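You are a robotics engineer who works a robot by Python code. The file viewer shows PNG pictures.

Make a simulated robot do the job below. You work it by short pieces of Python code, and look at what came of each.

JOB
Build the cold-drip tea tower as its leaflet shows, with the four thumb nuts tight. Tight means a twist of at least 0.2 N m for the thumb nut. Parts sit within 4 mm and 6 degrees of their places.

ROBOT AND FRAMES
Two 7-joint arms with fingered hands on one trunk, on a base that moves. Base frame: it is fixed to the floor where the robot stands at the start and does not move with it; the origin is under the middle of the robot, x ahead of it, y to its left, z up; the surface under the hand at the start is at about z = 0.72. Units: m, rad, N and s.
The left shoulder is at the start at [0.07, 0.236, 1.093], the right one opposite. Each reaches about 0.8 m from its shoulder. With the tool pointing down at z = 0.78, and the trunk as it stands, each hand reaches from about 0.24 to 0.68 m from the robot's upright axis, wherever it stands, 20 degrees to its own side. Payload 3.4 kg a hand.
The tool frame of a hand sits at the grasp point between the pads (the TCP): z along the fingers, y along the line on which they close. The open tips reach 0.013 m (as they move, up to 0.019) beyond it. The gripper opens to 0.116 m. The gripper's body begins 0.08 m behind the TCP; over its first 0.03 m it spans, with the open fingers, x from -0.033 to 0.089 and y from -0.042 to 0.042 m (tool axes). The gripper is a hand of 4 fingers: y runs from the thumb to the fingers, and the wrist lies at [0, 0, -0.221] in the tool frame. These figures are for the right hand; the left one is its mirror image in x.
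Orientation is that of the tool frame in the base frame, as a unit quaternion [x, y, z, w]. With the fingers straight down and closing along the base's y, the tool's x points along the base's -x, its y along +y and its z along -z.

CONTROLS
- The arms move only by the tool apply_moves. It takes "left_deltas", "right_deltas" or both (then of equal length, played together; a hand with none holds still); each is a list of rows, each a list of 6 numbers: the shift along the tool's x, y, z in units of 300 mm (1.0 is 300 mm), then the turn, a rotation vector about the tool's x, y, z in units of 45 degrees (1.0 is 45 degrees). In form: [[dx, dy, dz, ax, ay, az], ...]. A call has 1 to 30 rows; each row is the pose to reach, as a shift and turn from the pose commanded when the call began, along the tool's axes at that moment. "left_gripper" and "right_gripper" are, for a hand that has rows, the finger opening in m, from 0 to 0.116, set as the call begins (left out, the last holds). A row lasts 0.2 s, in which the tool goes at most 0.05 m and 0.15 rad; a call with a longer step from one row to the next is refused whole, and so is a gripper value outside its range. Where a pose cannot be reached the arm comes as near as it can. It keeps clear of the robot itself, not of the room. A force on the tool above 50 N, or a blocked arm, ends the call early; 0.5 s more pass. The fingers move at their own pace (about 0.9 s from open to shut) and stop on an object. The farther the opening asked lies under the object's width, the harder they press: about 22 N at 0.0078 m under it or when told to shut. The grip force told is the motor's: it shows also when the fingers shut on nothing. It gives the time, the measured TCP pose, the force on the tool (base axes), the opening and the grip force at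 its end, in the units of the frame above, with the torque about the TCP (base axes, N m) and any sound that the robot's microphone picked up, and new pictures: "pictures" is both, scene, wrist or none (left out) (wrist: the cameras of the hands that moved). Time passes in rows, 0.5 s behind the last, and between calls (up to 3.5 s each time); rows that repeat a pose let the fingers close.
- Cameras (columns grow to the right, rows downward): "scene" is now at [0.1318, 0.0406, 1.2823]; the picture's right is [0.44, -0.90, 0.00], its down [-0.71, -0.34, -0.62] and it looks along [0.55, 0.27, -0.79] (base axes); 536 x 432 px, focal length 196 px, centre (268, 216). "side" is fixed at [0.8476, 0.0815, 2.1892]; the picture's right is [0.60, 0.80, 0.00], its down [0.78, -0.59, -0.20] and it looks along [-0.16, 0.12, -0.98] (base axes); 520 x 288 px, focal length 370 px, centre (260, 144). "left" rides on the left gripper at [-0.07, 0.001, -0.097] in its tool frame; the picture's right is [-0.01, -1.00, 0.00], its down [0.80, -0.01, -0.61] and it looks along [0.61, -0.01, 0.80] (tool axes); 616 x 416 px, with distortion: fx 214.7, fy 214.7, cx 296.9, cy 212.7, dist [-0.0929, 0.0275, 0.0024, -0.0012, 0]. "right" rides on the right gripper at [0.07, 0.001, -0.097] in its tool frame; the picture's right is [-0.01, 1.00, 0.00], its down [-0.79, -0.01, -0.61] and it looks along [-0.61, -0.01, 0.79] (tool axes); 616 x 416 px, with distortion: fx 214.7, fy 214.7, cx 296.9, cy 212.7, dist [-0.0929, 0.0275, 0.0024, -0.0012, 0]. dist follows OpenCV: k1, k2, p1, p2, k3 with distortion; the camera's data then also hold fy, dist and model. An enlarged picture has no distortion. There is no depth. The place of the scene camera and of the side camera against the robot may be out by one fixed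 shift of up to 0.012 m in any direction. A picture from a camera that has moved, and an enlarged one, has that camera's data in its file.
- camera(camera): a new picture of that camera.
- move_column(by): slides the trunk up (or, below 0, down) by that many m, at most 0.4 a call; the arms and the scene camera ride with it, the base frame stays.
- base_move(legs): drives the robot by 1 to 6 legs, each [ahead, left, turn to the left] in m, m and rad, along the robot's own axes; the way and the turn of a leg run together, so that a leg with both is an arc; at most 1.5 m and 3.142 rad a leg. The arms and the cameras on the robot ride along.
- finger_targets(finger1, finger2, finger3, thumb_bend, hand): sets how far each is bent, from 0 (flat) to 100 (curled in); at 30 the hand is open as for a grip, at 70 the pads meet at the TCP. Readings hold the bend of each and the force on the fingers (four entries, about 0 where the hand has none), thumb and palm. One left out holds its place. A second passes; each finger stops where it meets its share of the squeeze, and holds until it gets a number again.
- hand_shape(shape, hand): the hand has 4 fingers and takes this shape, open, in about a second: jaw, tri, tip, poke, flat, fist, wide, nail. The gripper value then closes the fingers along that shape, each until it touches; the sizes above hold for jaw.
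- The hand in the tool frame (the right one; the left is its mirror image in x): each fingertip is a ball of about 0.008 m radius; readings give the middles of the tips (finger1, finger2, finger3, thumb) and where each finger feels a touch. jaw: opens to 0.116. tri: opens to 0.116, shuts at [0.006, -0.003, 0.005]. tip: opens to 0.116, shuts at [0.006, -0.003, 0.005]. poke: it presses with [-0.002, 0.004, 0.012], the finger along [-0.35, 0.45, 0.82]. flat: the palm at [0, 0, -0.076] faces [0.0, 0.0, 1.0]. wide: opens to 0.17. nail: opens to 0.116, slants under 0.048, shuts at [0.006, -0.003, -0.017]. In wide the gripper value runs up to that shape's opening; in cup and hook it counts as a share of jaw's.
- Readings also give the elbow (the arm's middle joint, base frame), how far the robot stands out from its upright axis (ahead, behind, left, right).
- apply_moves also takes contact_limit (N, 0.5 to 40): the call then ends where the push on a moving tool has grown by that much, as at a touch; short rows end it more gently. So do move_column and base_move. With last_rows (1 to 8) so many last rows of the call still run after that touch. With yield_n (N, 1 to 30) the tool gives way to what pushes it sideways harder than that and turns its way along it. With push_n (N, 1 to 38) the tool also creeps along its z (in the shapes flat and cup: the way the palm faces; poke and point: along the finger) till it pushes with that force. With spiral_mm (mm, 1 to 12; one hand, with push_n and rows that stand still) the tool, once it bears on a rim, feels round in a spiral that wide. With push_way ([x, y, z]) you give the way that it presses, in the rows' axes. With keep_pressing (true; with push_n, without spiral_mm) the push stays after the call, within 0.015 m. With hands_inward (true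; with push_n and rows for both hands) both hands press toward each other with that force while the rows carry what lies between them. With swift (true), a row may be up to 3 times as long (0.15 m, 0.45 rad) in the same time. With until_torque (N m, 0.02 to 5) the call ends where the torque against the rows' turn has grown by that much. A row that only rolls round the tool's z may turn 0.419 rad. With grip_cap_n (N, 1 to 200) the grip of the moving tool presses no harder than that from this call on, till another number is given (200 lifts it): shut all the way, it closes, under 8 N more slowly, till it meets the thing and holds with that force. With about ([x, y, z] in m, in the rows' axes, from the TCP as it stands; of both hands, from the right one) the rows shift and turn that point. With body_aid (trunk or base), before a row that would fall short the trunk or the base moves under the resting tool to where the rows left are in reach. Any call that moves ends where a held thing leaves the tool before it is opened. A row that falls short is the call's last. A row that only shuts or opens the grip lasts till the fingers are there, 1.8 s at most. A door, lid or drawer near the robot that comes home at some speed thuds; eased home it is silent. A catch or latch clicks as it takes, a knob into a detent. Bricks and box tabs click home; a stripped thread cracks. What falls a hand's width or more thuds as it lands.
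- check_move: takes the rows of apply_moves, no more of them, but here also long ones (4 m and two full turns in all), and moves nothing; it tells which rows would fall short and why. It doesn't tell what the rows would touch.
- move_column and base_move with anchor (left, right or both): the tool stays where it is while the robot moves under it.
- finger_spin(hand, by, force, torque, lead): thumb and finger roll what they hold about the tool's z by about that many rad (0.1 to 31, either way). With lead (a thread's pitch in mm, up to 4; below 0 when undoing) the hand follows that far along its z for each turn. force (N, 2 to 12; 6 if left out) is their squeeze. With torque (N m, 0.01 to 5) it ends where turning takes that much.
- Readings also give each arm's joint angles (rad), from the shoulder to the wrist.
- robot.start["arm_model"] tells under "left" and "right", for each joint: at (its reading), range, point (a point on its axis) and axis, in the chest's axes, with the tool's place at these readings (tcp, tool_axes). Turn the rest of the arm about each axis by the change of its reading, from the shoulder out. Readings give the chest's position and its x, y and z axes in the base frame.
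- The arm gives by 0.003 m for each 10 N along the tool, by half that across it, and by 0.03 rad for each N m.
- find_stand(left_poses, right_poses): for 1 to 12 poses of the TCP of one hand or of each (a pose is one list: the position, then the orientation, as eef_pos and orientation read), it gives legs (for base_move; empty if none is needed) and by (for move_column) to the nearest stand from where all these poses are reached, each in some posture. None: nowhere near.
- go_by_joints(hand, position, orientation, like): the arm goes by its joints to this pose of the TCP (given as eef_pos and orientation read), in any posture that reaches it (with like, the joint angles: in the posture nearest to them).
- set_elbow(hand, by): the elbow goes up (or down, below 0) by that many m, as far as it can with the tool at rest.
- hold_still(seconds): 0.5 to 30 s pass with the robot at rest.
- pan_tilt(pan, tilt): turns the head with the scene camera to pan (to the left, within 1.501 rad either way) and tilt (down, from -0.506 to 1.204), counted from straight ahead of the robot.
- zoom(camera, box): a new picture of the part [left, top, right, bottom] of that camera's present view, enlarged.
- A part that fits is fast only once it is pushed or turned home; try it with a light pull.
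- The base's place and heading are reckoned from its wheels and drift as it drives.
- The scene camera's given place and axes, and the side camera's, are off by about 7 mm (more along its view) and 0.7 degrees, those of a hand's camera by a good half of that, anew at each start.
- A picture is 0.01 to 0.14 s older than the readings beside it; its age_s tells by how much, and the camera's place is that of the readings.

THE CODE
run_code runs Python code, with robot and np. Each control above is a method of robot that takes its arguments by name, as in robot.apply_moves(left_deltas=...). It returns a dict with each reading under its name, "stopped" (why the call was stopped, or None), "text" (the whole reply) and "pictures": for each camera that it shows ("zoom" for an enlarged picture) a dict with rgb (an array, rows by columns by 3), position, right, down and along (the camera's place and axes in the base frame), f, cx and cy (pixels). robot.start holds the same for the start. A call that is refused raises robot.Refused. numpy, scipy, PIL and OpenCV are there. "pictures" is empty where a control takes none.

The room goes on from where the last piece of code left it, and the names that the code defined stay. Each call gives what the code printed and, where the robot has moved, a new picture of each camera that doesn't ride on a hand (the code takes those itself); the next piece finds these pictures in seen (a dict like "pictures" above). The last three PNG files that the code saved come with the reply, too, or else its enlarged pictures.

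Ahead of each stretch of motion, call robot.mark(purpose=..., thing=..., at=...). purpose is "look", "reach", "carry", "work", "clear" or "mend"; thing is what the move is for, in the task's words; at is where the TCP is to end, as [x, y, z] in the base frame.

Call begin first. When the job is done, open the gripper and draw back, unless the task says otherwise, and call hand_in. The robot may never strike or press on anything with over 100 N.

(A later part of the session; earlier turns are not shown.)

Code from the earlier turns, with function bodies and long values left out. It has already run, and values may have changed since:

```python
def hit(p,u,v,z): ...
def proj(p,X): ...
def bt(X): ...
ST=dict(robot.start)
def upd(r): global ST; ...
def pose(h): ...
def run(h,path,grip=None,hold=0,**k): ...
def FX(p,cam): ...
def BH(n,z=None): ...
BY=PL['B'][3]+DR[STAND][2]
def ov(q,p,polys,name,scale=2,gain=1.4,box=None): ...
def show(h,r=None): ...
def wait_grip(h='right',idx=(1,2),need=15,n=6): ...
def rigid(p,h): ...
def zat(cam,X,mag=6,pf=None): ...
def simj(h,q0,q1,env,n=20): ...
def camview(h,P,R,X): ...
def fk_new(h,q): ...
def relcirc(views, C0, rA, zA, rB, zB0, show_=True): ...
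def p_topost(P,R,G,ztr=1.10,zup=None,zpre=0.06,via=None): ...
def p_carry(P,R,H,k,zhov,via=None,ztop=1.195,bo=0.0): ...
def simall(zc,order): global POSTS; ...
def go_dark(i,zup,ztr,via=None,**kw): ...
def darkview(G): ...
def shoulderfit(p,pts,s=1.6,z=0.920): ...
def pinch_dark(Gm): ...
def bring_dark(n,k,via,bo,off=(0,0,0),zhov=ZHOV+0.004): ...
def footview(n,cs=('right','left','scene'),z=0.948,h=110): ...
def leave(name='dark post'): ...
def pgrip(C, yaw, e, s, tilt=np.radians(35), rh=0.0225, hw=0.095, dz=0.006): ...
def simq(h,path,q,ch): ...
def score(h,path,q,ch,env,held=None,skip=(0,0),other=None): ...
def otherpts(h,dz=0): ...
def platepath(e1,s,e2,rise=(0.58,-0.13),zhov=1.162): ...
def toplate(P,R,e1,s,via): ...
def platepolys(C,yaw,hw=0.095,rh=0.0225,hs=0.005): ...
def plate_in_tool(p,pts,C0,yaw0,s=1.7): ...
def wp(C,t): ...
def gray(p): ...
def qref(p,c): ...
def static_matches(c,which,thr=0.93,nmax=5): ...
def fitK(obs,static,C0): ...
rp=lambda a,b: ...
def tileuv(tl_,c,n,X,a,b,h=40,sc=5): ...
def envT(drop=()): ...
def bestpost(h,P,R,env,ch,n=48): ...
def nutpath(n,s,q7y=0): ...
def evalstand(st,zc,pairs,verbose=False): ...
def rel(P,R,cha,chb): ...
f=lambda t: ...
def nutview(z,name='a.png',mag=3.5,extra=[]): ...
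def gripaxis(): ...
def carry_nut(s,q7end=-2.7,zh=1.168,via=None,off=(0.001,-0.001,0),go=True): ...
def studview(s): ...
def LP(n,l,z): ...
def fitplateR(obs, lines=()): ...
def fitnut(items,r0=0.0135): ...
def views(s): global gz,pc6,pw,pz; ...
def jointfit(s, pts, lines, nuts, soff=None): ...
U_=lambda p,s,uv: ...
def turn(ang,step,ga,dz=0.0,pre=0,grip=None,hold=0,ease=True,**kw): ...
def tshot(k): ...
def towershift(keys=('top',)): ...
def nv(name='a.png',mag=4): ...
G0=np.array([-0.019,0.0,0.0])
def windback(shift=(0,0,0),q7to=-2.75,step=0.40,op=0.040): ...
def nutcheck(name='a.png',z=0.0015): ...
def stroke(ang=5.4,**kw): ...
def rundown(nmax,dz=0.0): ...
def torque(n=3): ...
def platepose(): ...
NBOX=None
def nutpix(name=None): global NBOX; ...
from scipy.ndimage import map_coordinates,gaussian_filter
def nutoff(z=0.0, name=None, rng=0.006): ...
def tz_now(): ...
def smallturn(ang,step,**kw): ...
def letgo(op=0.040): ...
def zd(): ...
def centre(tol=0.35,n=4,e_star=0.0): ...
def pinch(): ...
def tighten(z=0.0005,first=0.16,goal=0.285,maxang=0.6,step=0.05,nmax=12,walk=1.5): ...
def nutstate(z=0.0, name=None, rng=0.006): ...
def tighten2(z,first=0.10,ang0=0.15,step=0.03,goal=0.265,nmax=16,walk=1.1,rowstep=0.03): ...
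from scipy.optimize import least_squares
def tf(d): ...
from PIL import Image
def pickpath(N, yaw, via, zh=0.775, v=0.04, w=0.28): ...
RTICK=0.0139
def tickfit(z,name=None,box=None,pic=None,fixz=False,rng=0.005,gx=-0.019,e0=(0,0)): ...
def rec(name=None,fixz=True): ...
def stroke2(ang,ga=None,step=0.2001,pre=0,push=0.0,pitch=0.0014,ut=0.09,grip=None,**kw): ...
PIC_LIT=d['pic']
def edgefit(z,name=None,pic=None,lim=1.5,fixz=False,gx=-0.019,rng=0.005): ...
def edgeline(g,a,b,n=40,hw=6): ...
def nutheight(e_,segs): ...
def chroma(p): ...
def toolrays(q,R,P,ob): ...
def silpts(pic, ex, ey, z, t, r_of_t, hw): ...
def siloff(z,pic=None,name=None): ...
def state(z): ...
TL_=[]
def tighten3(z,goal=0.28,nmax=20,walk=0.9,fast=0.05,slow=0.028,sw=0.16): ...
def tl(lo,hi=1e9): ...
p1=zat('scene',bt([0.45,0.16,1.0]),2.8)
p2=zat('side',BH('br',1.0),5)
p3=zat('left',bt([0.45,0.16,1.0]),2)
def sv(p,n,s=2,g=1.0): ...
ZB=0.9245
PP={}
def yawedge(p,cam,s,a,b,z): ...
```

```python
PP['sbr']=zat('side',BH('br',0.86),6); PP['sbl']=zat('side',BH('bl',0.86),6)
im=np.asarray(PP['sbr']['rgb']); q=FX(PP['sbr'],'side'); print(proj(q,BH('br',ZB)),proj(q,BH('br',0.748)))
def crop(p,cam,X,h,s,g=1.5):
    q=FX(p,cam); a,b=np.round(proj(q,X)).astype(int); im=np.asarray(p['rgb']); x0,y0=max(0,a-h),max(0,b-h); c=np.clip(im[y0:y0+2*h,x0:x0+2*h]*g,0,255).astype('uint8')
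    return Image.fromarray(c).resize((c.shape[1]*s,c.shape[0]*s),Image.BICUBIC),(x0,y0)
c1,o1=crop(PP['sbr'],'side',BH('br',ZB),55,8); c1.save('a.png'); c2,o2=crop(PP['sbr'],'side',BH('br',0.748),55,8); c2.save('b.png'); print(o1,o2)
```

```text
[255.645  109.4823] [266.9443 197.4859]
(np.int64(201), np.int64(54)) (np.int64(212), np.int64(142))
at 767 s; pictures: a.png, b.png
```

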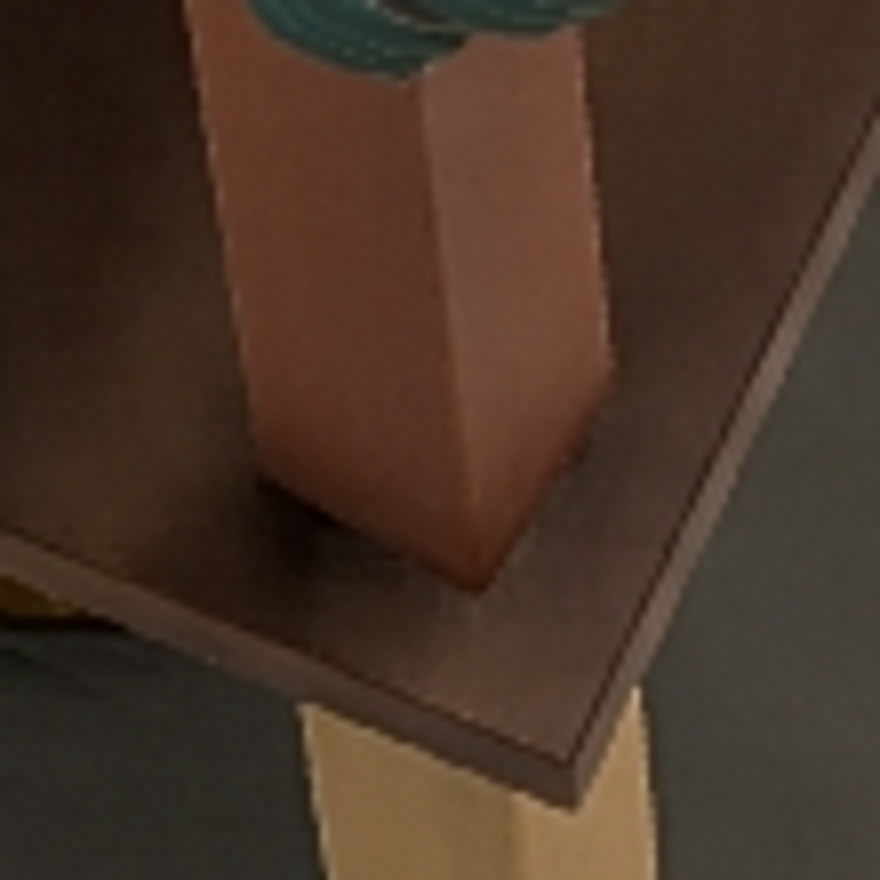

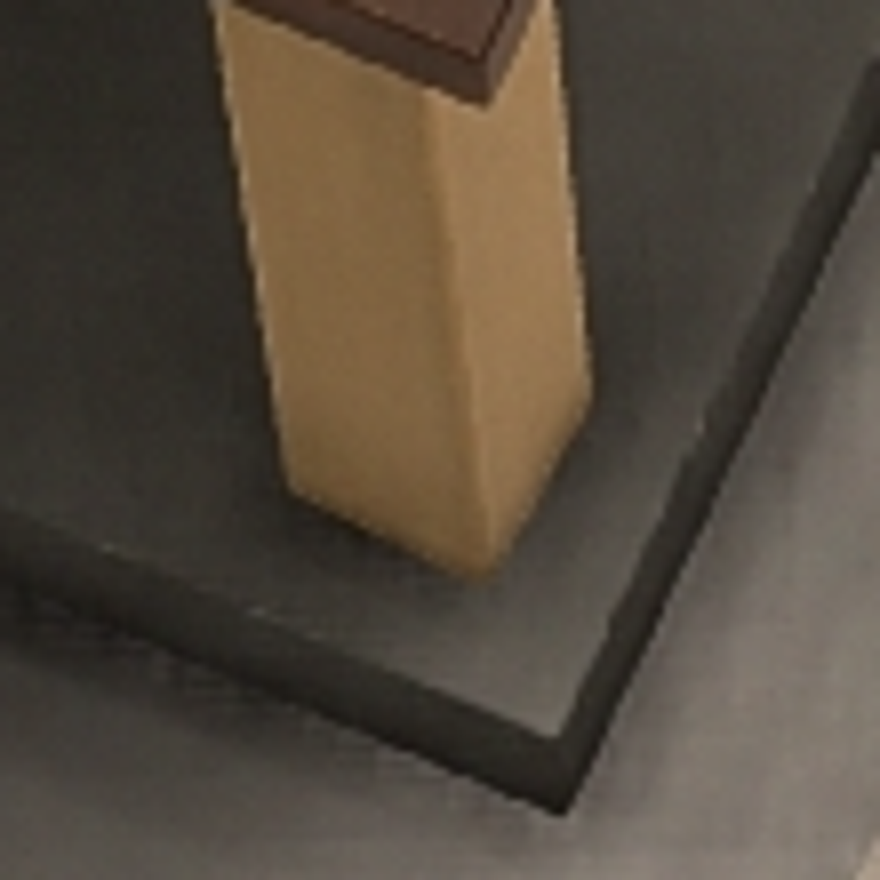

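```python
def ye(p,cam,o,s,a,b,z): return yawedge(p,cam,1,np.array(a)/s+o,np.array(b)/s+o,z)
for nm,o,a,b,z in (('dark br',o1,(260,476),(483,594),ZB),('dark br',o1,(483,594),(612,385),ZB),('plate',o1,(0,527),(572,764),ZB),('plate',o1,(572,764),(878,105),ZB),('light br',o2,(288,488),(490,586),0.748),('light br',o2,(490,586),(594,403),0.748),('base',o2,(100,545),(556,740),0.748),('base',o2,(556,740),(878,55),0.748)):
    print(nm,ye(PP['sbr'],'side',np.array(o),8,a,b,z))
# face-width method: the three upright edges of a square post give its yaw
def yaw3(p,cam,o,s,uL,uM,uR,v,X,w=0.019):
    q=FX(p,cam); C=np.asarray(q['position']); az=[]
    for uv in (uL,uM,uR):
        Y=hit(q,uv[0]/s+o[0],uv[1]/s+o[1],X[2]); az.append(np.arctan2(*(Y-C)[1::-1]))
    az=np.unwrap(az); a,b=abs(az[1]-az[0]),abs(az[2]-az[1]); th=np.arctan2(b,a)
    return np.degrees(th),np.degrees(az[1]-BY)
print(yaw3(PP['sbr'],'side',o1,8,(213,160),(432,160),(590,160),0,BH('br',ZB)),yaw3(PP['sbr'],'side',o2,8,(240,170),(441,170),(570,170),0,BH('br',0.748)))
```

```text
dark br (np.float64(-5.1), 0.0194)
dark br (np.float64(-6.3), 0.0192)
plate (np.float64(0.4), 0.0473)
plate (np.float64(0.3), 0.0573)
light br (np.float64(-2.9), 0.0194)
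light br (np.float64(-4.5), 0.0185)
base (np.float64(-0.1), 0.0427)
base (np.float64(-0.2), 0.0669)
(np.float64(36.01618139832742), np.float64(120.98375381336677)) (np.float64(32.886662251068906), np.float64(120.89561319550391))
at 767 s; pictures: none, as the robot has not moved
```

```python
robot.mark(purpose='work',thing='back-right thumb nut',at=[float(x_) for x_ in pose('right')[0]+[0,0,0.006]])
P,R=pose('right'); d_=R@np.array([0.0001,-0.0003,0]); d_[2]=0
run('right',[(P+d_+[0,0,0.008],R),(P+d_+[0,0,0.011],R)]); 
d=tickfit(0.012,name='a.png'); print(tf(d)); show('right')
```

```text
{'e': array([-0.03,  0.15]), 'z': 0.01126, 'n': 13, 'rms': 0.38, 'ph': 0.193, 'pt': -0.044}
right t=768.2 stop: None | P [0.4562 0.2884 1.1581] tb [0.5349 0.072  1.1581] z [-0.003 -0.005 -1.   ] yaw 1.962 F [0.2, 0.5, -1.1] T [0.0, 0.02, 0.01] gap 0.0394 ff [0.0, 0.1, 0.0, 0.0, 0.0, 0.1] q [ 1.95  1.03 -1.82  1.69 -1.37  1.62  1.23] elbow [ 0.4  -0.2   1.36] chestz 1.3067 []
at 768 s; pictures: scene, side, a.png
```

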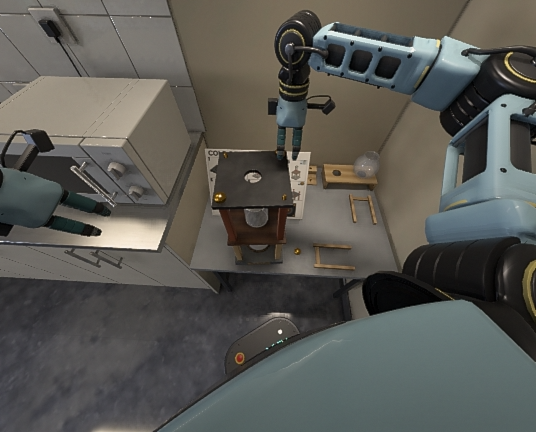

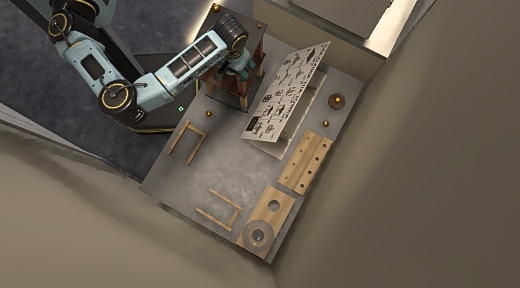

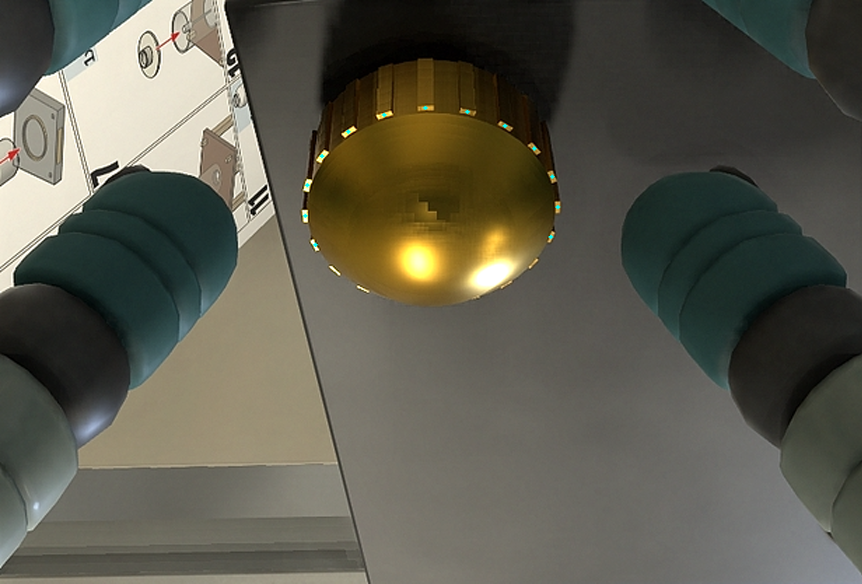

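```python
def rows_(L,**kw): return upd(robot.apply_moves(right_deltas=[[float(a/0.3),float(b/0.3),float(c/0.3),0,0,float(t/(np.pi/4))] for a,b,c,t in L],about=[float(x_) for x_ in G0],**kw))
def rep(z,name=None):
    d=tickfit(z,name=name); P,R=pose('right'); Fw=R.T@np.array(ST.get('right_mean force',ST['right_wrist_force']))
    print('t %.1f z %.4f q7 %.3f'%(ST['clock'],P[2],ST['right_joint angles'][6]),'Ftool',Fw.round(1),'tz %.3f'%tz_now(),'grip',ST['right_grip_force'],'ff',ST['right_finger forces'][1:3],'touch',[c for c in (ST.get('right_touch') or []) if c],'tips',ST['right_fingertips'][1:3],tf(d),ST['stopped'] or ''); return d
rows_([(-0.0003,0,0,0),(-0.0004,0,0.001,0),(-0.0004,0,0.002,0),(-0.0004,0,0.003,0),(-0.0004,0,0.0042,0),(-0.0004,0,0.0042,0)],right_gripper=0.024)
d=rep(0.009,'a.png')
```

```text
t 770.3 z 1.1529 q7 1.232 Ftool [ 0.6  0.7 -0.3] tz 0.024 grip 0.0 ff [0.5, 0.7] touch [[-0.0208, 0.0123, 0.0065], [-0.019, -0.0143, 0.0059]] tips [[-0.0193, 0.0194, 0.0056], [-0.019, -0.0202, 0.0049]] {'e': array([-0.14, -0.26]), 'z': 0.00688, 'n': 11, 'rms': 1.51, 'ph': 0.199, 'pt': -0.038}
at 770 s; pictures: scene, side, a.png
```

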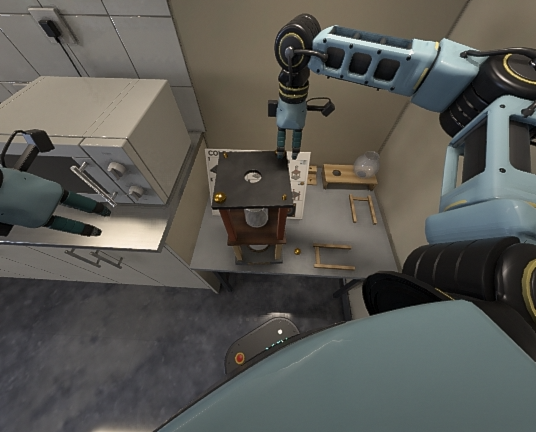

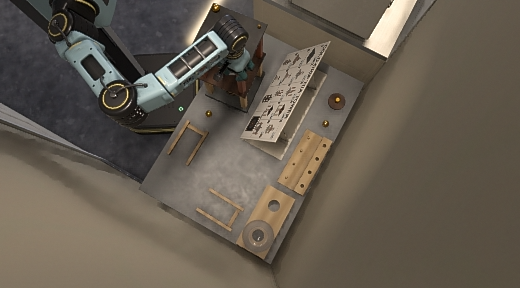

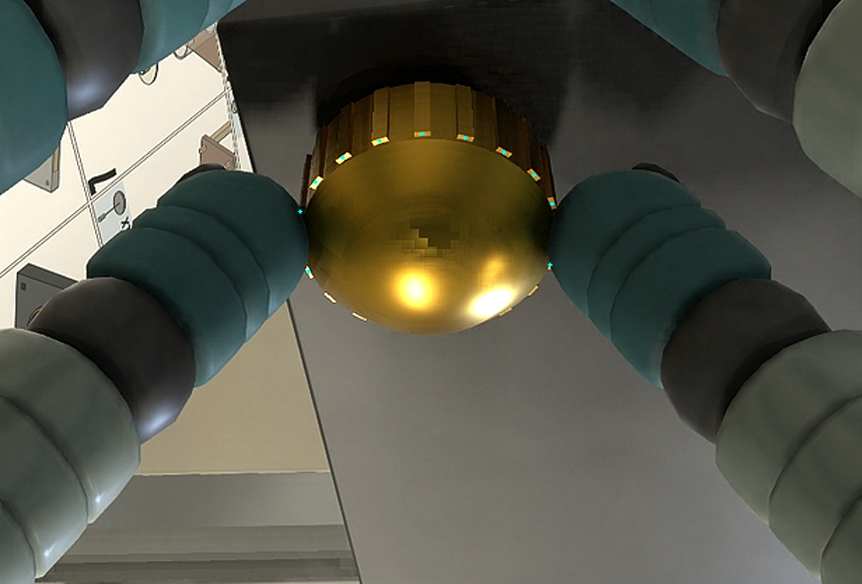

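```python
rows_([(-0.0002,0,-0.002,0),(-0.0003,0,-0.003,0),(-0.0003,0,-0.003,0),(-0.0003,0,-0.0018,0),(-0.0003,0,-0.0006,0),(-0.0003,0,0.0002,0),(-0.0003,0,0.0002,0)],right_gripper=0.0206)
d=rep(0.008,'a.png')
```

```text
t 772.2 z 1.1539 q7 1.232 Ftool [-0.3  0.1 -1.6] tz 0.019 grip 0.1 ff [1.3, 1.3] touch [[-0.0192, 0.0129, 0.0074], [-0.0172, -0.0142, 0.0068]] tips [[-0.0193, 0.0194, 0.0056], [-0.0186, -0.0202, 0.0046]] {'e': array([ 1.24, -0.19]), 'z': 0.00745, 'n': 10, 'rms': 1.97, 'ph': 0.19, 'pt': -0.047}
at 772 s; pictures: scene, side, a.png
```

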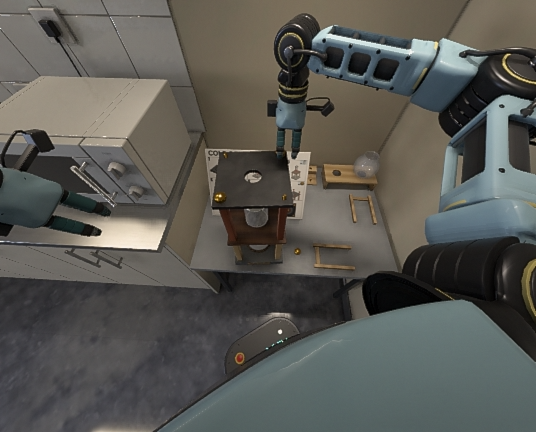

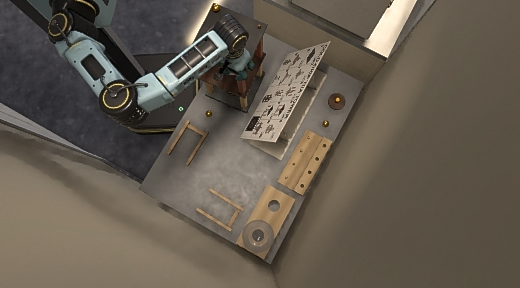

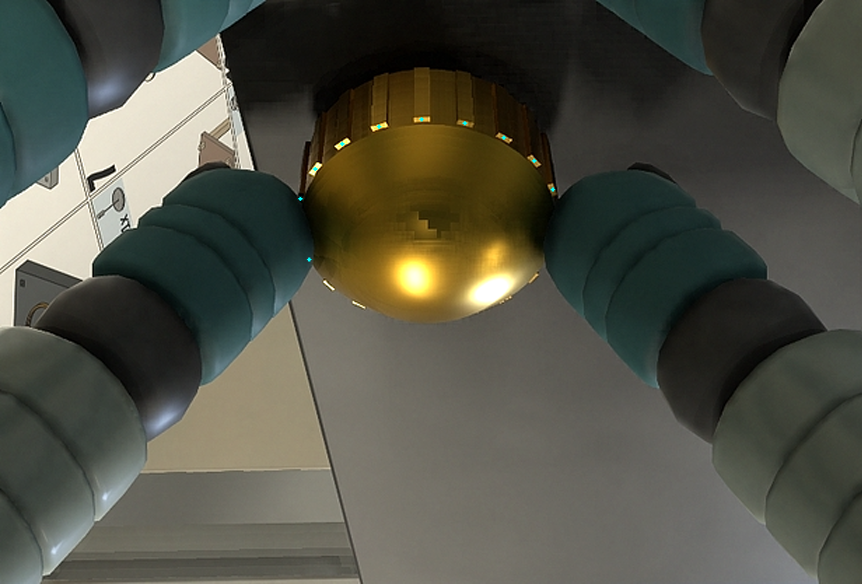

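```python
def tickfit2(z,pic=None,name=None,zsig=0.003):
    if pic is None: P,R=pose('right'); pic=(P,R,rigid(robot.zoom(camera='right',box=NBOX)['pictures']['zoom'],'right'))
    P,R,p=pic; q=FX(p,'right'); d0=tickfit(z,pic=pic,fixz=True); v=np.r_[d0['e']*1e-3,z,d0['pt']]
    im=np.asarray(p['rgb']).astype(float); g=np.log(np.clip(im[...,0]*1.3+im[...,1]*0.7-im[...,2]*0.8,0,None)+40); hp=gaussian_filter(g,0.9)-gaussian_filter(g,3.0); red=gaussian_filter(im[...,0]-im[...,2],0.9)
    def pts(v):
        a=v[3]+np.arange(-9,11)*np.pi/10; return a,P+(np.array([-0.019+v[0],v[1],v[2]])+RTICK*np.c_[np.cos(a),np.sin(a),0*a])@R.T
    for it,h_ in enumerate((5,4,4)):
        a,X=pts(v); uv=proj(q,X)-0.5; ob=[]; ks=[]; wt=[]
        for k,(uu,vv) in enumerate(uv):
            i0,j0=int(round(vv)),int(round(uu)); H=8
            if min(i0,j0)<H or i0>=hp.shape[0]-H or j0>=hp.shape[1]-H or abs(a[k])>2.45: continue
            W=hp[i0-H:i0+H+1,j0-H:j0+H+1]; yy,xx=np.mgrid[i0-H:i0+H+1,j0-H:j0+H+1]; r2=(xx-uu)**2+(yy-vv)**2; m=(W*(r2<h_**2)).max(); im_,jm=np.unravel_index((W*(r2<h_**2)).argmax(),W.shape)
            if m<0.15 or red[i0-H+im_,j0-H+jm]<45: continue
            W=np.clip(W-0.5*m,0,None)*(r2<7.5**2); ob.append([(W*xx).sum()/W.sum(),(W*yy).sum()/W.sum()]); ks.append(k)
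        ob=np.array(ob)
        if len(ks)<5: d0['rms']=max(d0['rms'],2); return d0
        # only the radial miss counts fully: fingers may cover part of a rib
        def f(v_):
            a_,X_=pts(v_); U_=proj(q,X_)-0.5; Tn=np.roll(U_,-1,0)-np.roll(U_,1,0); Tn/=np.linalg.norm(Tn,axis=1)[:,None]; dd=U_[ks]-ob; t_=Tn[ks]
            return np.r_[(dd[:,0]*t_[:,1]-dd[:,1]*t_[:,0])/0.3,(dd*t_).sum(1)/0.6,(v_[2]-z)/zsig]
        s=least_squares(f,v,x_scale=[1e-3,1e-3,1e-3,0.05],loss='cauchy'); v=s.x
    yaw=np.arctan2(R[1,0],R[0,0])
    if name: ov(q,p,[y_[None] for y_ in pts(v)[1][ks]],name,1.4,1.4)
    return dict(e=(v[:2]*1000).round(2),z=round(float(v[2]),5),n=len(ks),rms=round(float(np.median(np.abs(s.fun[:-1]))),2),ph=round(float((v[3]-yaw)%(np.pi/10)),3),pt=round(float(v[3]),3),pic=pic)
print(tf(tickfit2(0.0005,pic=PIC_LIT,name='b.png'))); print(tf(tickfit2(0.008,name='a.png')),tf(tickfit2(0.007)),tf(tickfit2(0.009)))
```

```text
{'e': array([-0.31,  0.65]), 'z': 0.00018, 'n': 14, 'rms': 0.41, 'ph': 0.312, 'pt': 0.058}
{'e': array([ 1.34, -0.21]), 'z': 0.0073, 'n': 10, 'rms': 0.37, 'ph': 0.193, 'pt': -0.044} {'e': array([ 1.34, -0.21]), 'z': 0.00729, 'n': 10, 'rms': 0.37, 'ph': 0.193, 'pt': -0.044} {'e': array([ 1.34, -0.21]), 'z': 0.00731, 'n': 10, 'rms': 0.37, 'ph': 0.193, 'pt': -0.044}
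at 772 s; pictures: b.png, a.png
```

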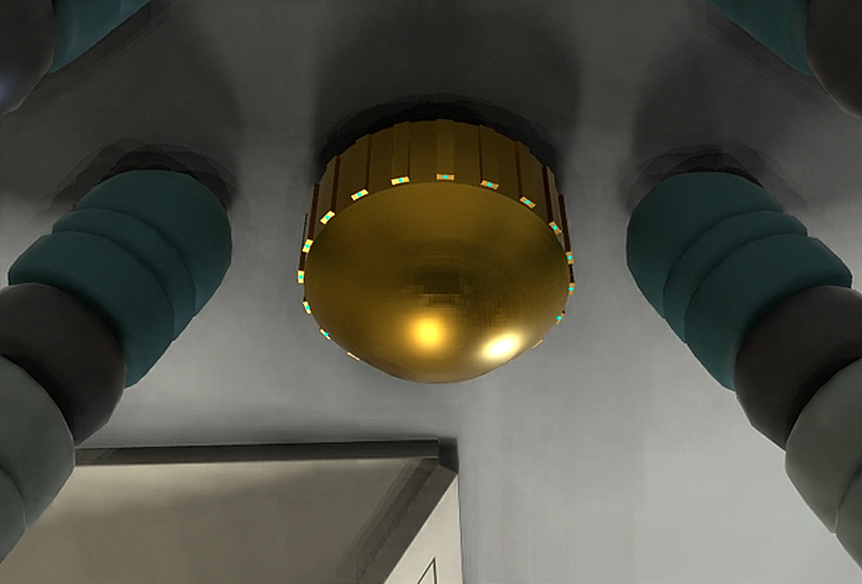

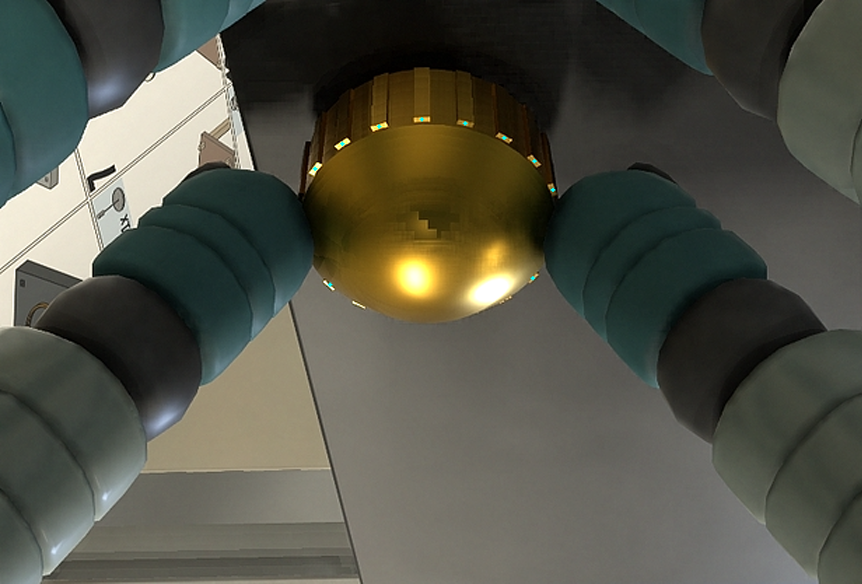

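```python
def rep(z,name=None):
    d=tickfit2(z,name=name); P,R=pose('right'); Fw=R.T@np.array(ST.get('right_mean force',ST['right_wrist_force']))
    print('t %.1f z %.4f q7 %.3f'%(ST['clock'],P[2],ST['right_joint angles'][6]),'Ftool',Fw.round(1),'tz %.3f'%tz_now(),'grip',ST['right_grip_force'],'ff',ST['right_finger forces'][1:3],'touch',[c for c in (ST.get('right_touch') or []) if c],'tips',ST['right_fingertips'][1:3],tf(d),ST['stopped'] or ''); return d
rows_([(0.0005,0,-0.003,0),(0.0009,0,-0.003,0),(0.0009,0,-0.0012,0),(0.0009,0,0.0002,0),(0.0009,0,0.0002,0)])
d=rep(0.0075,'a.png')
```

```text
t 773.5 z 1.1552 q7 1.232 Ftool [-1.1  0.1 -2.9] tz 0.029 grip 0.1 ff [2.3, 3.5] touch [[-0.0196, 0.0128, 0.0079], [-0.0178, -0.0139, 0.0082]] tips [[-0.0186, 0.019, 0.0051], [-0.0186, -0.0198, 0.005]] {'e': array([ 0.75, -0.3 ]), 'z': 0.00862, 'n': 7, 'rms': 0.24, 'ph': 0.189, 'pt': -0.048}
at 774 s; pictures: scene, side, a.png
```

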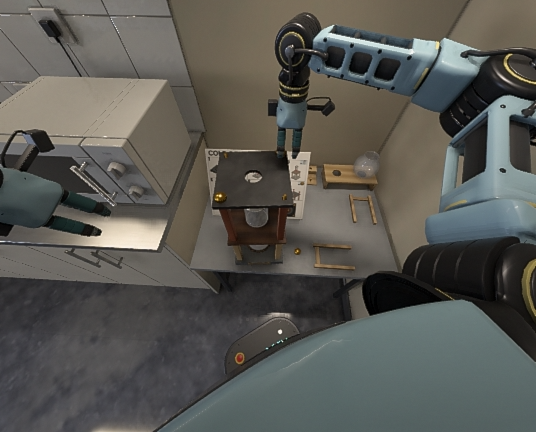

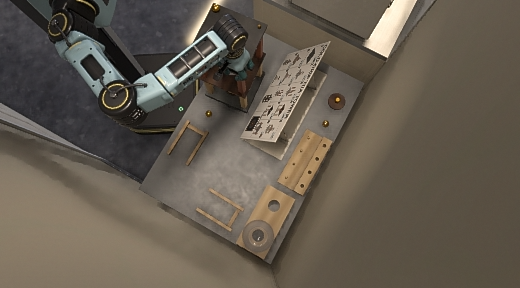

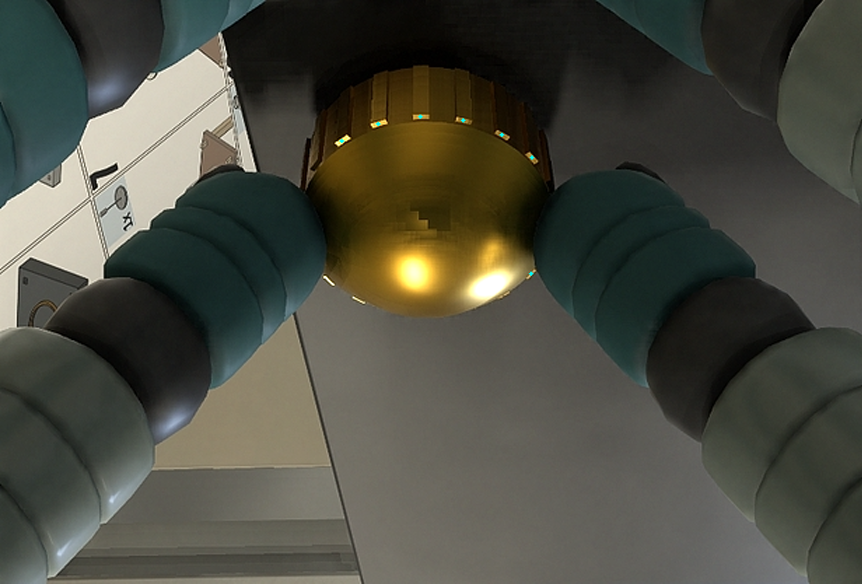

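```python
rows_([(0,0,0.0006*k,0) for k in (1,2,3,4,5,5,5)],right_gripper=0.0,grip_cap_n=9)
d=rep(0.008,'a.png')
```

```text
t 775.9 z 1.1528 q7 1.229 Ftool [ 0.6  0.2 -5.6] tz 0.071 grip 8.8 ff [10.5, 10.2] touch [[-0.0198, 0.0133, 0.0064], [-0.0183, -0.0141, 0.0058]] tips [[-0.0191, 0.0175, 0.0037], [-0.0186, -0.0198, 0.005]] {'e': array([-0.26, -0.26]), 'z': 0.00685, 'n': 8, 'rms': 0.27, 'ph': 0.19, 'pt': -0.044}
at 776 s; pictures: scene, side, a.png
```

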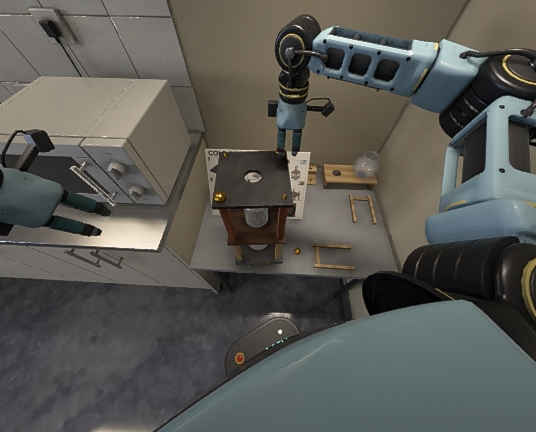

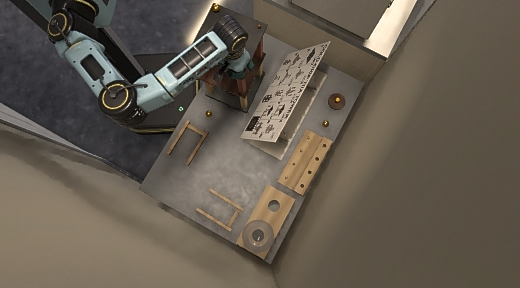

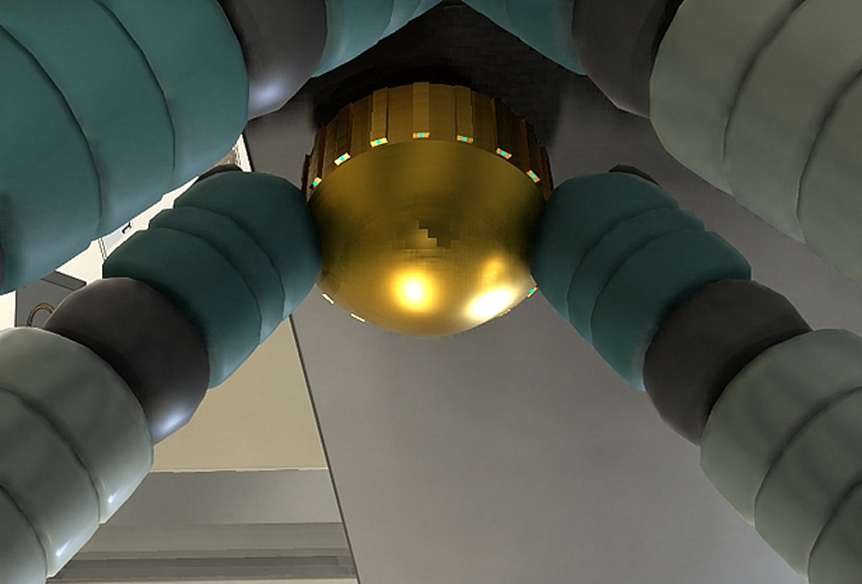

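```python
rows_([(0,0,0.001*k,0) for k in (0.3,1.0,1.9,2.8,3.7,4.6,5.4,6,6,6)],right_gripper=0.0,grip_cap_n=200)
d=rep(0.0065,'a.png')
```

```text
t 778.5 z 1.1488 q7 1.229 Ftool [ 2.   0.3 -8.5] tz -0.007 grip 16.4 ff [14.6, 14.4] touch [[-0.0199, 0.013, 0.0043], [-0.0199, -0.0142, 0.0032]] tips [[-0.0191, 0.0175, 0.0037], [-0.0191, -0.0183, 0.004]] {'e': array([-1.4 , -0.05]), 'z': 0.00237, 'n': 8, 'rms': 0.45, 'ph': 0.188, 'pt': -0.048}
at 778 s; pictures: scene, side, a.png
```

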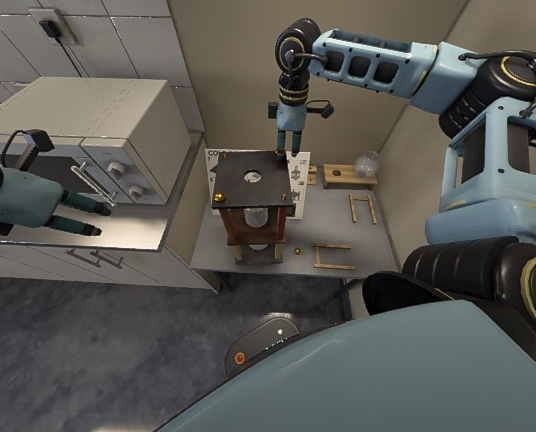

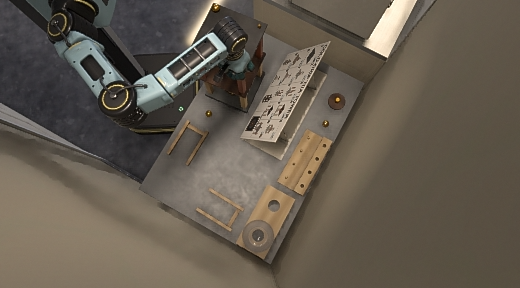

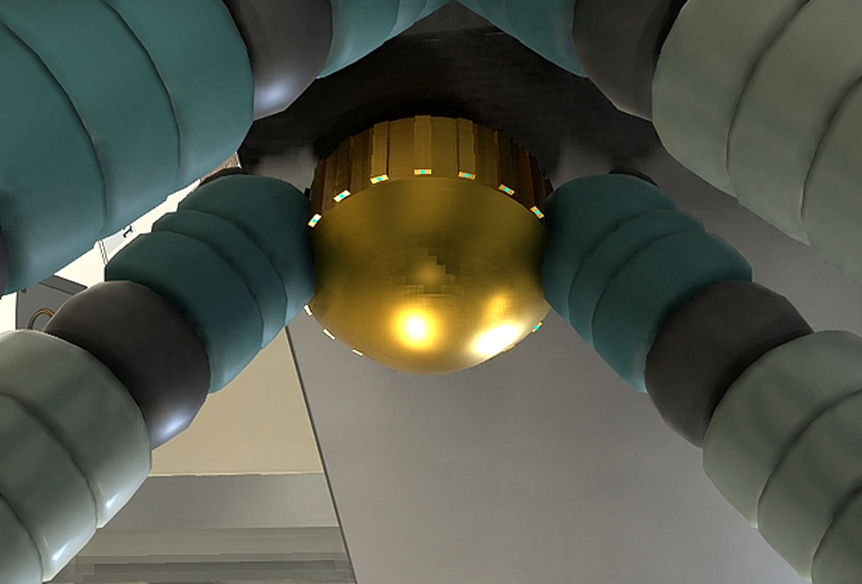

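```python
rows_([(0,0,-0.0012,0)],right_gripper=0.036)
d=rep(0.001,'a.png')
```

```text
t 779.4 z 1.1462 q7 1.234 Ftool [-0.2  0.2  0.4] tz -0.022 grip 0.2 ff [0.0, 0.1] touch [] tips [[-0.0193, 0.0254, 0.0054], [-0.019, -0.0265, 0.0045]] {'e': array([-0.12, -0.5 ]), 'z': -0.00048, 'n': 15, 'rms': 0.62, 'ph': 0.188, 'pt': -0.048}
at 779 s; pictures: scene, side, a.png
```

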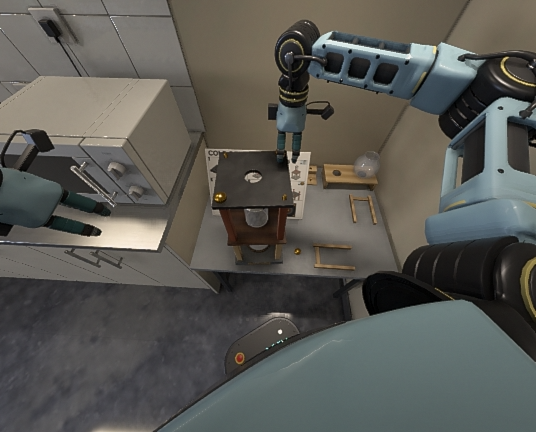

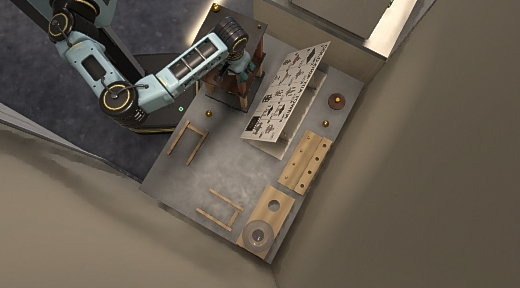

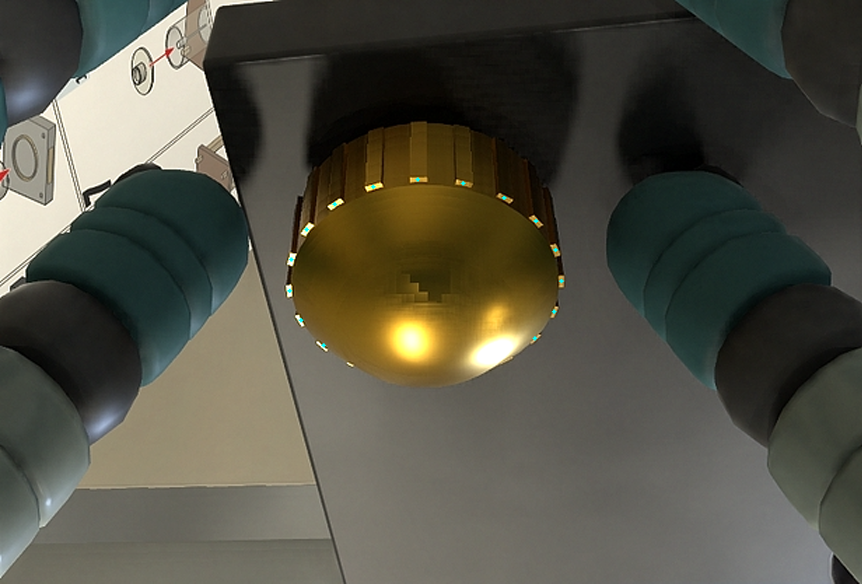

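```python
rows_([(-0.0002,-0.0003,-0.0008,0.06),(-0.0003,-0.0004,-0.001,0.11)])
d=rep(0.0005,'a.png')
```

```text
t 780.5 z 1.1466 q7 1.358 Ftool [ 0.6 -0.3  1.3] tz 0.013 grip 0.1 ff [0.0, 0.1] touch [] tips [[-0.0193, 0.0254, 0.0054], [-0.0193, -0.026, 0.0048]] {'e': array([-0.67,  0.1 ]), 'z': -0.00016, 'n': 16, 'rms': 0.63, 'ph': 0.197, 'pt': -0.154}
at 781 s; pictures: scene, side, a.png
```

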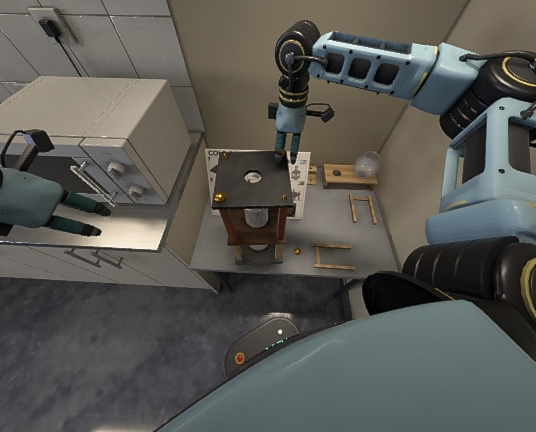

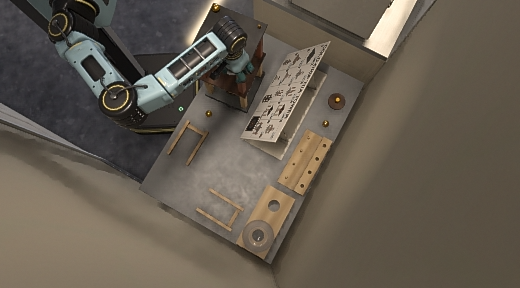

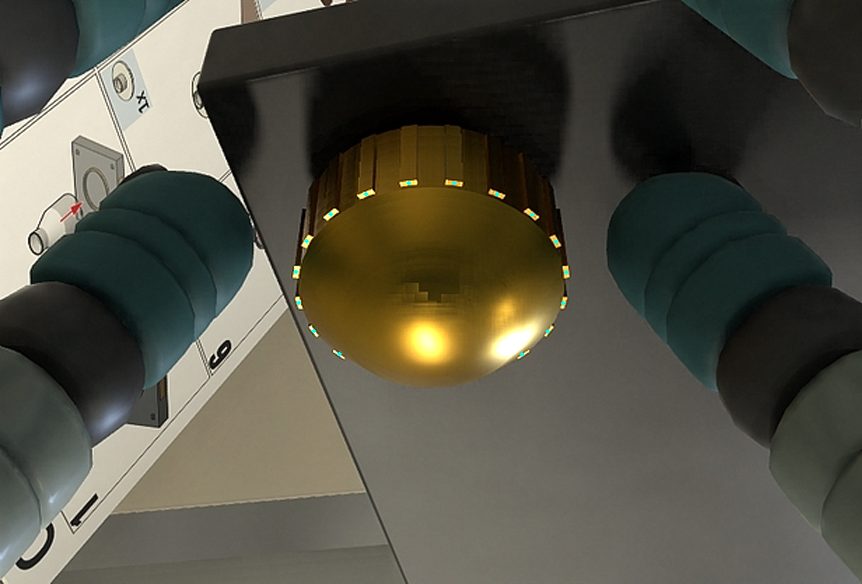

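```python
rows_([(-0.0008,0,-0.0002,0)]); d=rep(0.0)
if abs(d['e'][0]-0.15)<0.45:
    rows_([(0,0,0,0)],right_gripper=0.0); wait_grip(need=18.3,n=4); d=rep(d['z'],'a.png'); print(tf(tickfit(d['z'],fixz=True)))
```

```text
t 781.4 z 1.1459 q7 1.360 Ftool [ 0.3 -0.6 -0.8] tz 0.006 grip 0.1 ff [0.1, 0.0] touch [] tips [[-0.0193, 0.0254, 0.0054], [-0.0193, -0.026, 0.0048]] {'e': array([ 0.43, -0.45]), 'z': -0.00022, 'n': 16, 'rms': 0.56, 'ph': 0.197, 'pt': -0.155} 
t 791.3 z 1.1460 q7 1.363 Ftool [ 0.5 -0.2  2.4] tz -0.067 grip 21.7 ff [18.3, 18.6] touch [[-0.0189, 0.0134, 0.0052], [-0.0199, -0.0137, 0.0043]] tips [[-0.019, 0.0183, 0.004], [-0.0187, -0.0181, 0.0042]] {'e': array([-0.16, -0.21]), 'z': -0.00035, 'n': 11, 'rms': 0.33, 'ph': 0.187, 'pt': -0.165} 
{'e': array([-0.17, -0.22]), 'z': -0.00035, 'n': 8, 'rms': 0.16, 'ph': 0.187, 'pt': -0.165}
at 793 s; pictures: scene, side, a.png
```

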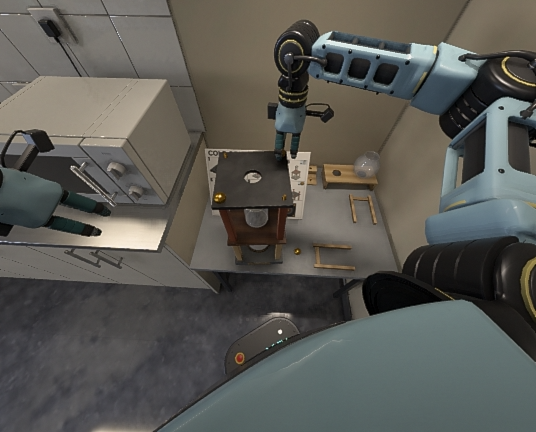

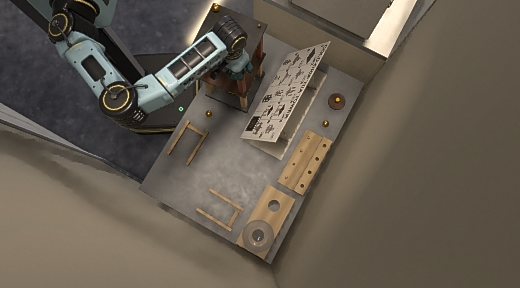

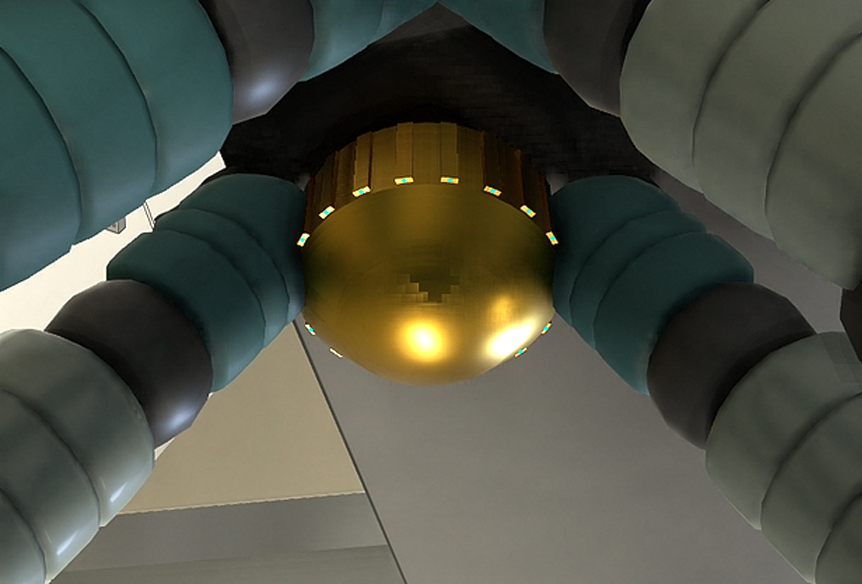

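```python
def tighten4(z,goal=0.275,nmax=22,walk=0.8,fast=0.05,slow=0.025,sw=0.13,turn_goal=9):
    d0=tickfit(z,fixz=True); e0=d0['e']; e=e0; log=[]; peak=0; per=np.pi/10; pt=d0['pt']; ph=d0['ph']; slip=tot=0; t=0; why='n'
    for i in range(nmax):
        st=fast if (np.mean(log[-2:]) if log else t)<sw and t<sw+0.03 else slow
        smallturn(st,st/2)
        t=tz_now(); d=tickfit(z,fixz=True); e=d['e']; log.append(t); m=np.mean(log[-3:]); peak=max(peak,m)
        if d['rms']<1.2: slip+=(d['pt']-pt+per/2)%per-per/2; tot+=(d['ph']-ph+per/2)%per-per/2; pt,ph=d['pt'],d['ph']
        else: e=siloff(z,d['pic'])[0]
        P,R=pose('right'); TL_.append((ST['clock'],ST['right_joint angles'][6],t,tot,slip,e[0],ST['right_finger forces'][1],ST['right_finger forces'][2]))
        print('  q7 %.3f tz %.3f turned %.3f slip %.3f pt %.3f'%(ST['right_joint angles'][6],t,tot,slip,pt%per),'e',e,d['rms'],'F',(R.T@ST['right_wrist_force']).round(1),'ff',ST['right_finger forces'][1:3],ST['stopped'] or '',ST.get('sound',''))
        if (m>=goal and len(log)>2) or tot>turn_goal: why='goal'; break
        if abs(e[0]-e0[0])>walk: why='walk'; break
        if t<peak-0.08: why='drop'; break
        if ST['right_joint angles'][6]>2.82: why='wrist'; break
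    return why,peak
why,peak=tighten4(-0.00035); print(why,peak)
if why in('walk','drop'): letgo(); d=rep(0.0,'a.png'); print(towershift(('top','base')))
```

```text
q7 1.408 tz 0.010 turned 0.000 slip -0.046 pt 0.104 e [ 0.47 -0.11] 0.19 F [ 0.3 -1.1  2.5] ff [18.1, 17.9]  
  q7 1.457 tz 0.078 turned 0.003 slip -0.093 pt 0.057 e [0.45 0.04] 0.26 F [-0.7 -0.9  3.5] ff [17.8, 17.7]  
  q7 1.508 tz 0.114 turned 0.013 slip -0.132 pt 0.018 e [0.62 0.01] 0.24 F [ 0.1 -0.4  0.6] ff [18.4, 18.5]  
  q7 1.562 tz 0.108 turned 0.013 slip -0.181 pt 0.283 e [ 1.01 -0.02] 0.34 F [0.2 0.2 0.8] ff [18.3, 18.8]  
walk 0.09987562020325319
t 803.3 z 1.1476 q7 1.566 Ftool [ 0.2 -0.   0.3] tz -0.065 grip 0.1 ff [0.1, 0.1] touch [] tips [[-0.0187, 0.0293, 0.0042], [-0.0193, -0.0292, 0.0056]] {'e': array([ 0.86, -0.51]), 'z': 4e-05, 'n': 13, 'rms': 0.29, 'ph': 0.197, 'pt': -0.041} 
{'base': [0.1, -0.0]}
at 803 s; pictures: scene, side, a.png
```

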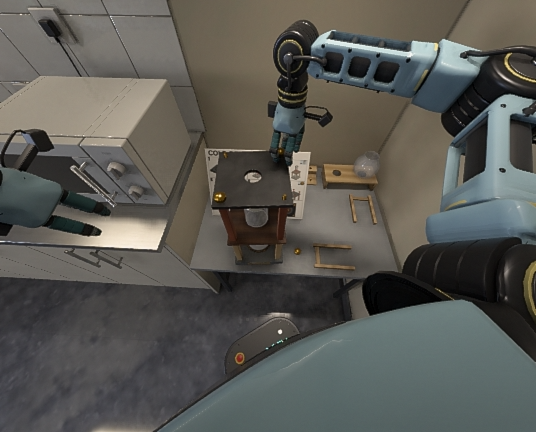

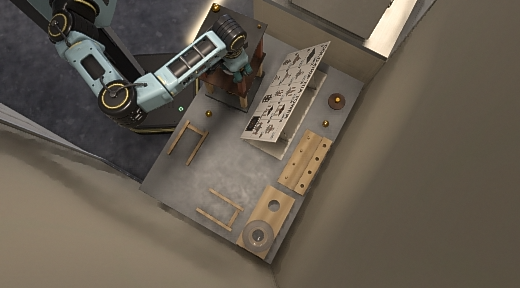

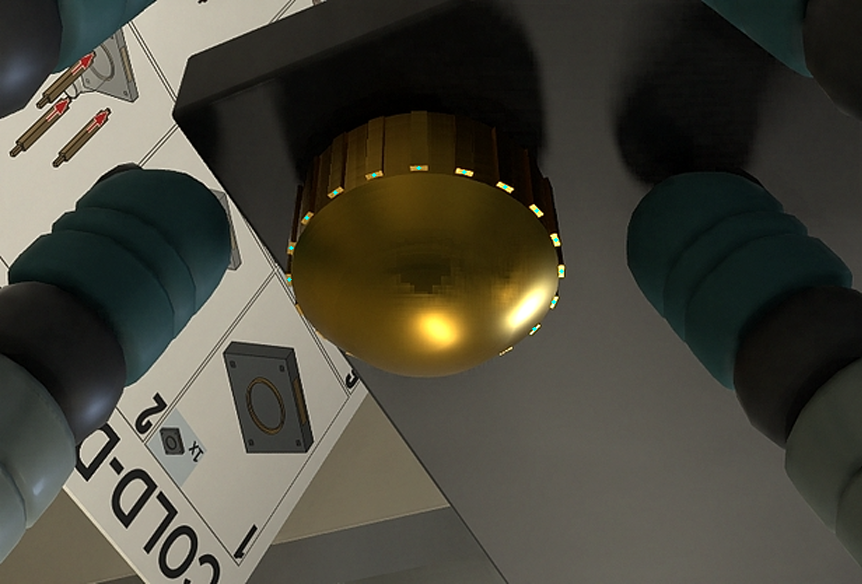

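```python
rows_([(0.0002,-0.0002,0,-0.11),(0.0004,-0.0004,0,-0.24),(0.0005,-0.0004,0,-0.36),(0.0005,-0.0004,0,-0.44)],right_gripper=0.036)
d=rep(0.0,'a.png')
```

```text
t 804.4 z 1.1480 q7 1.101 Ftool [ 0.5 -0.6 -0.7] tz 0.006 grip 0.1 ff [0.0, 0.0] touch [] tips [[-0.0191, 0.026, 0.0041], [-0.0195, -0.0255, 0.0054]] {'e': array([ 0.91, -0.04]), 'z': 0.00104, 'n': 14, 'rms': 0.61, 'ph': 0.196, 'pt': 0.088}
at 804 s; pictures: scene, side, a.png
```

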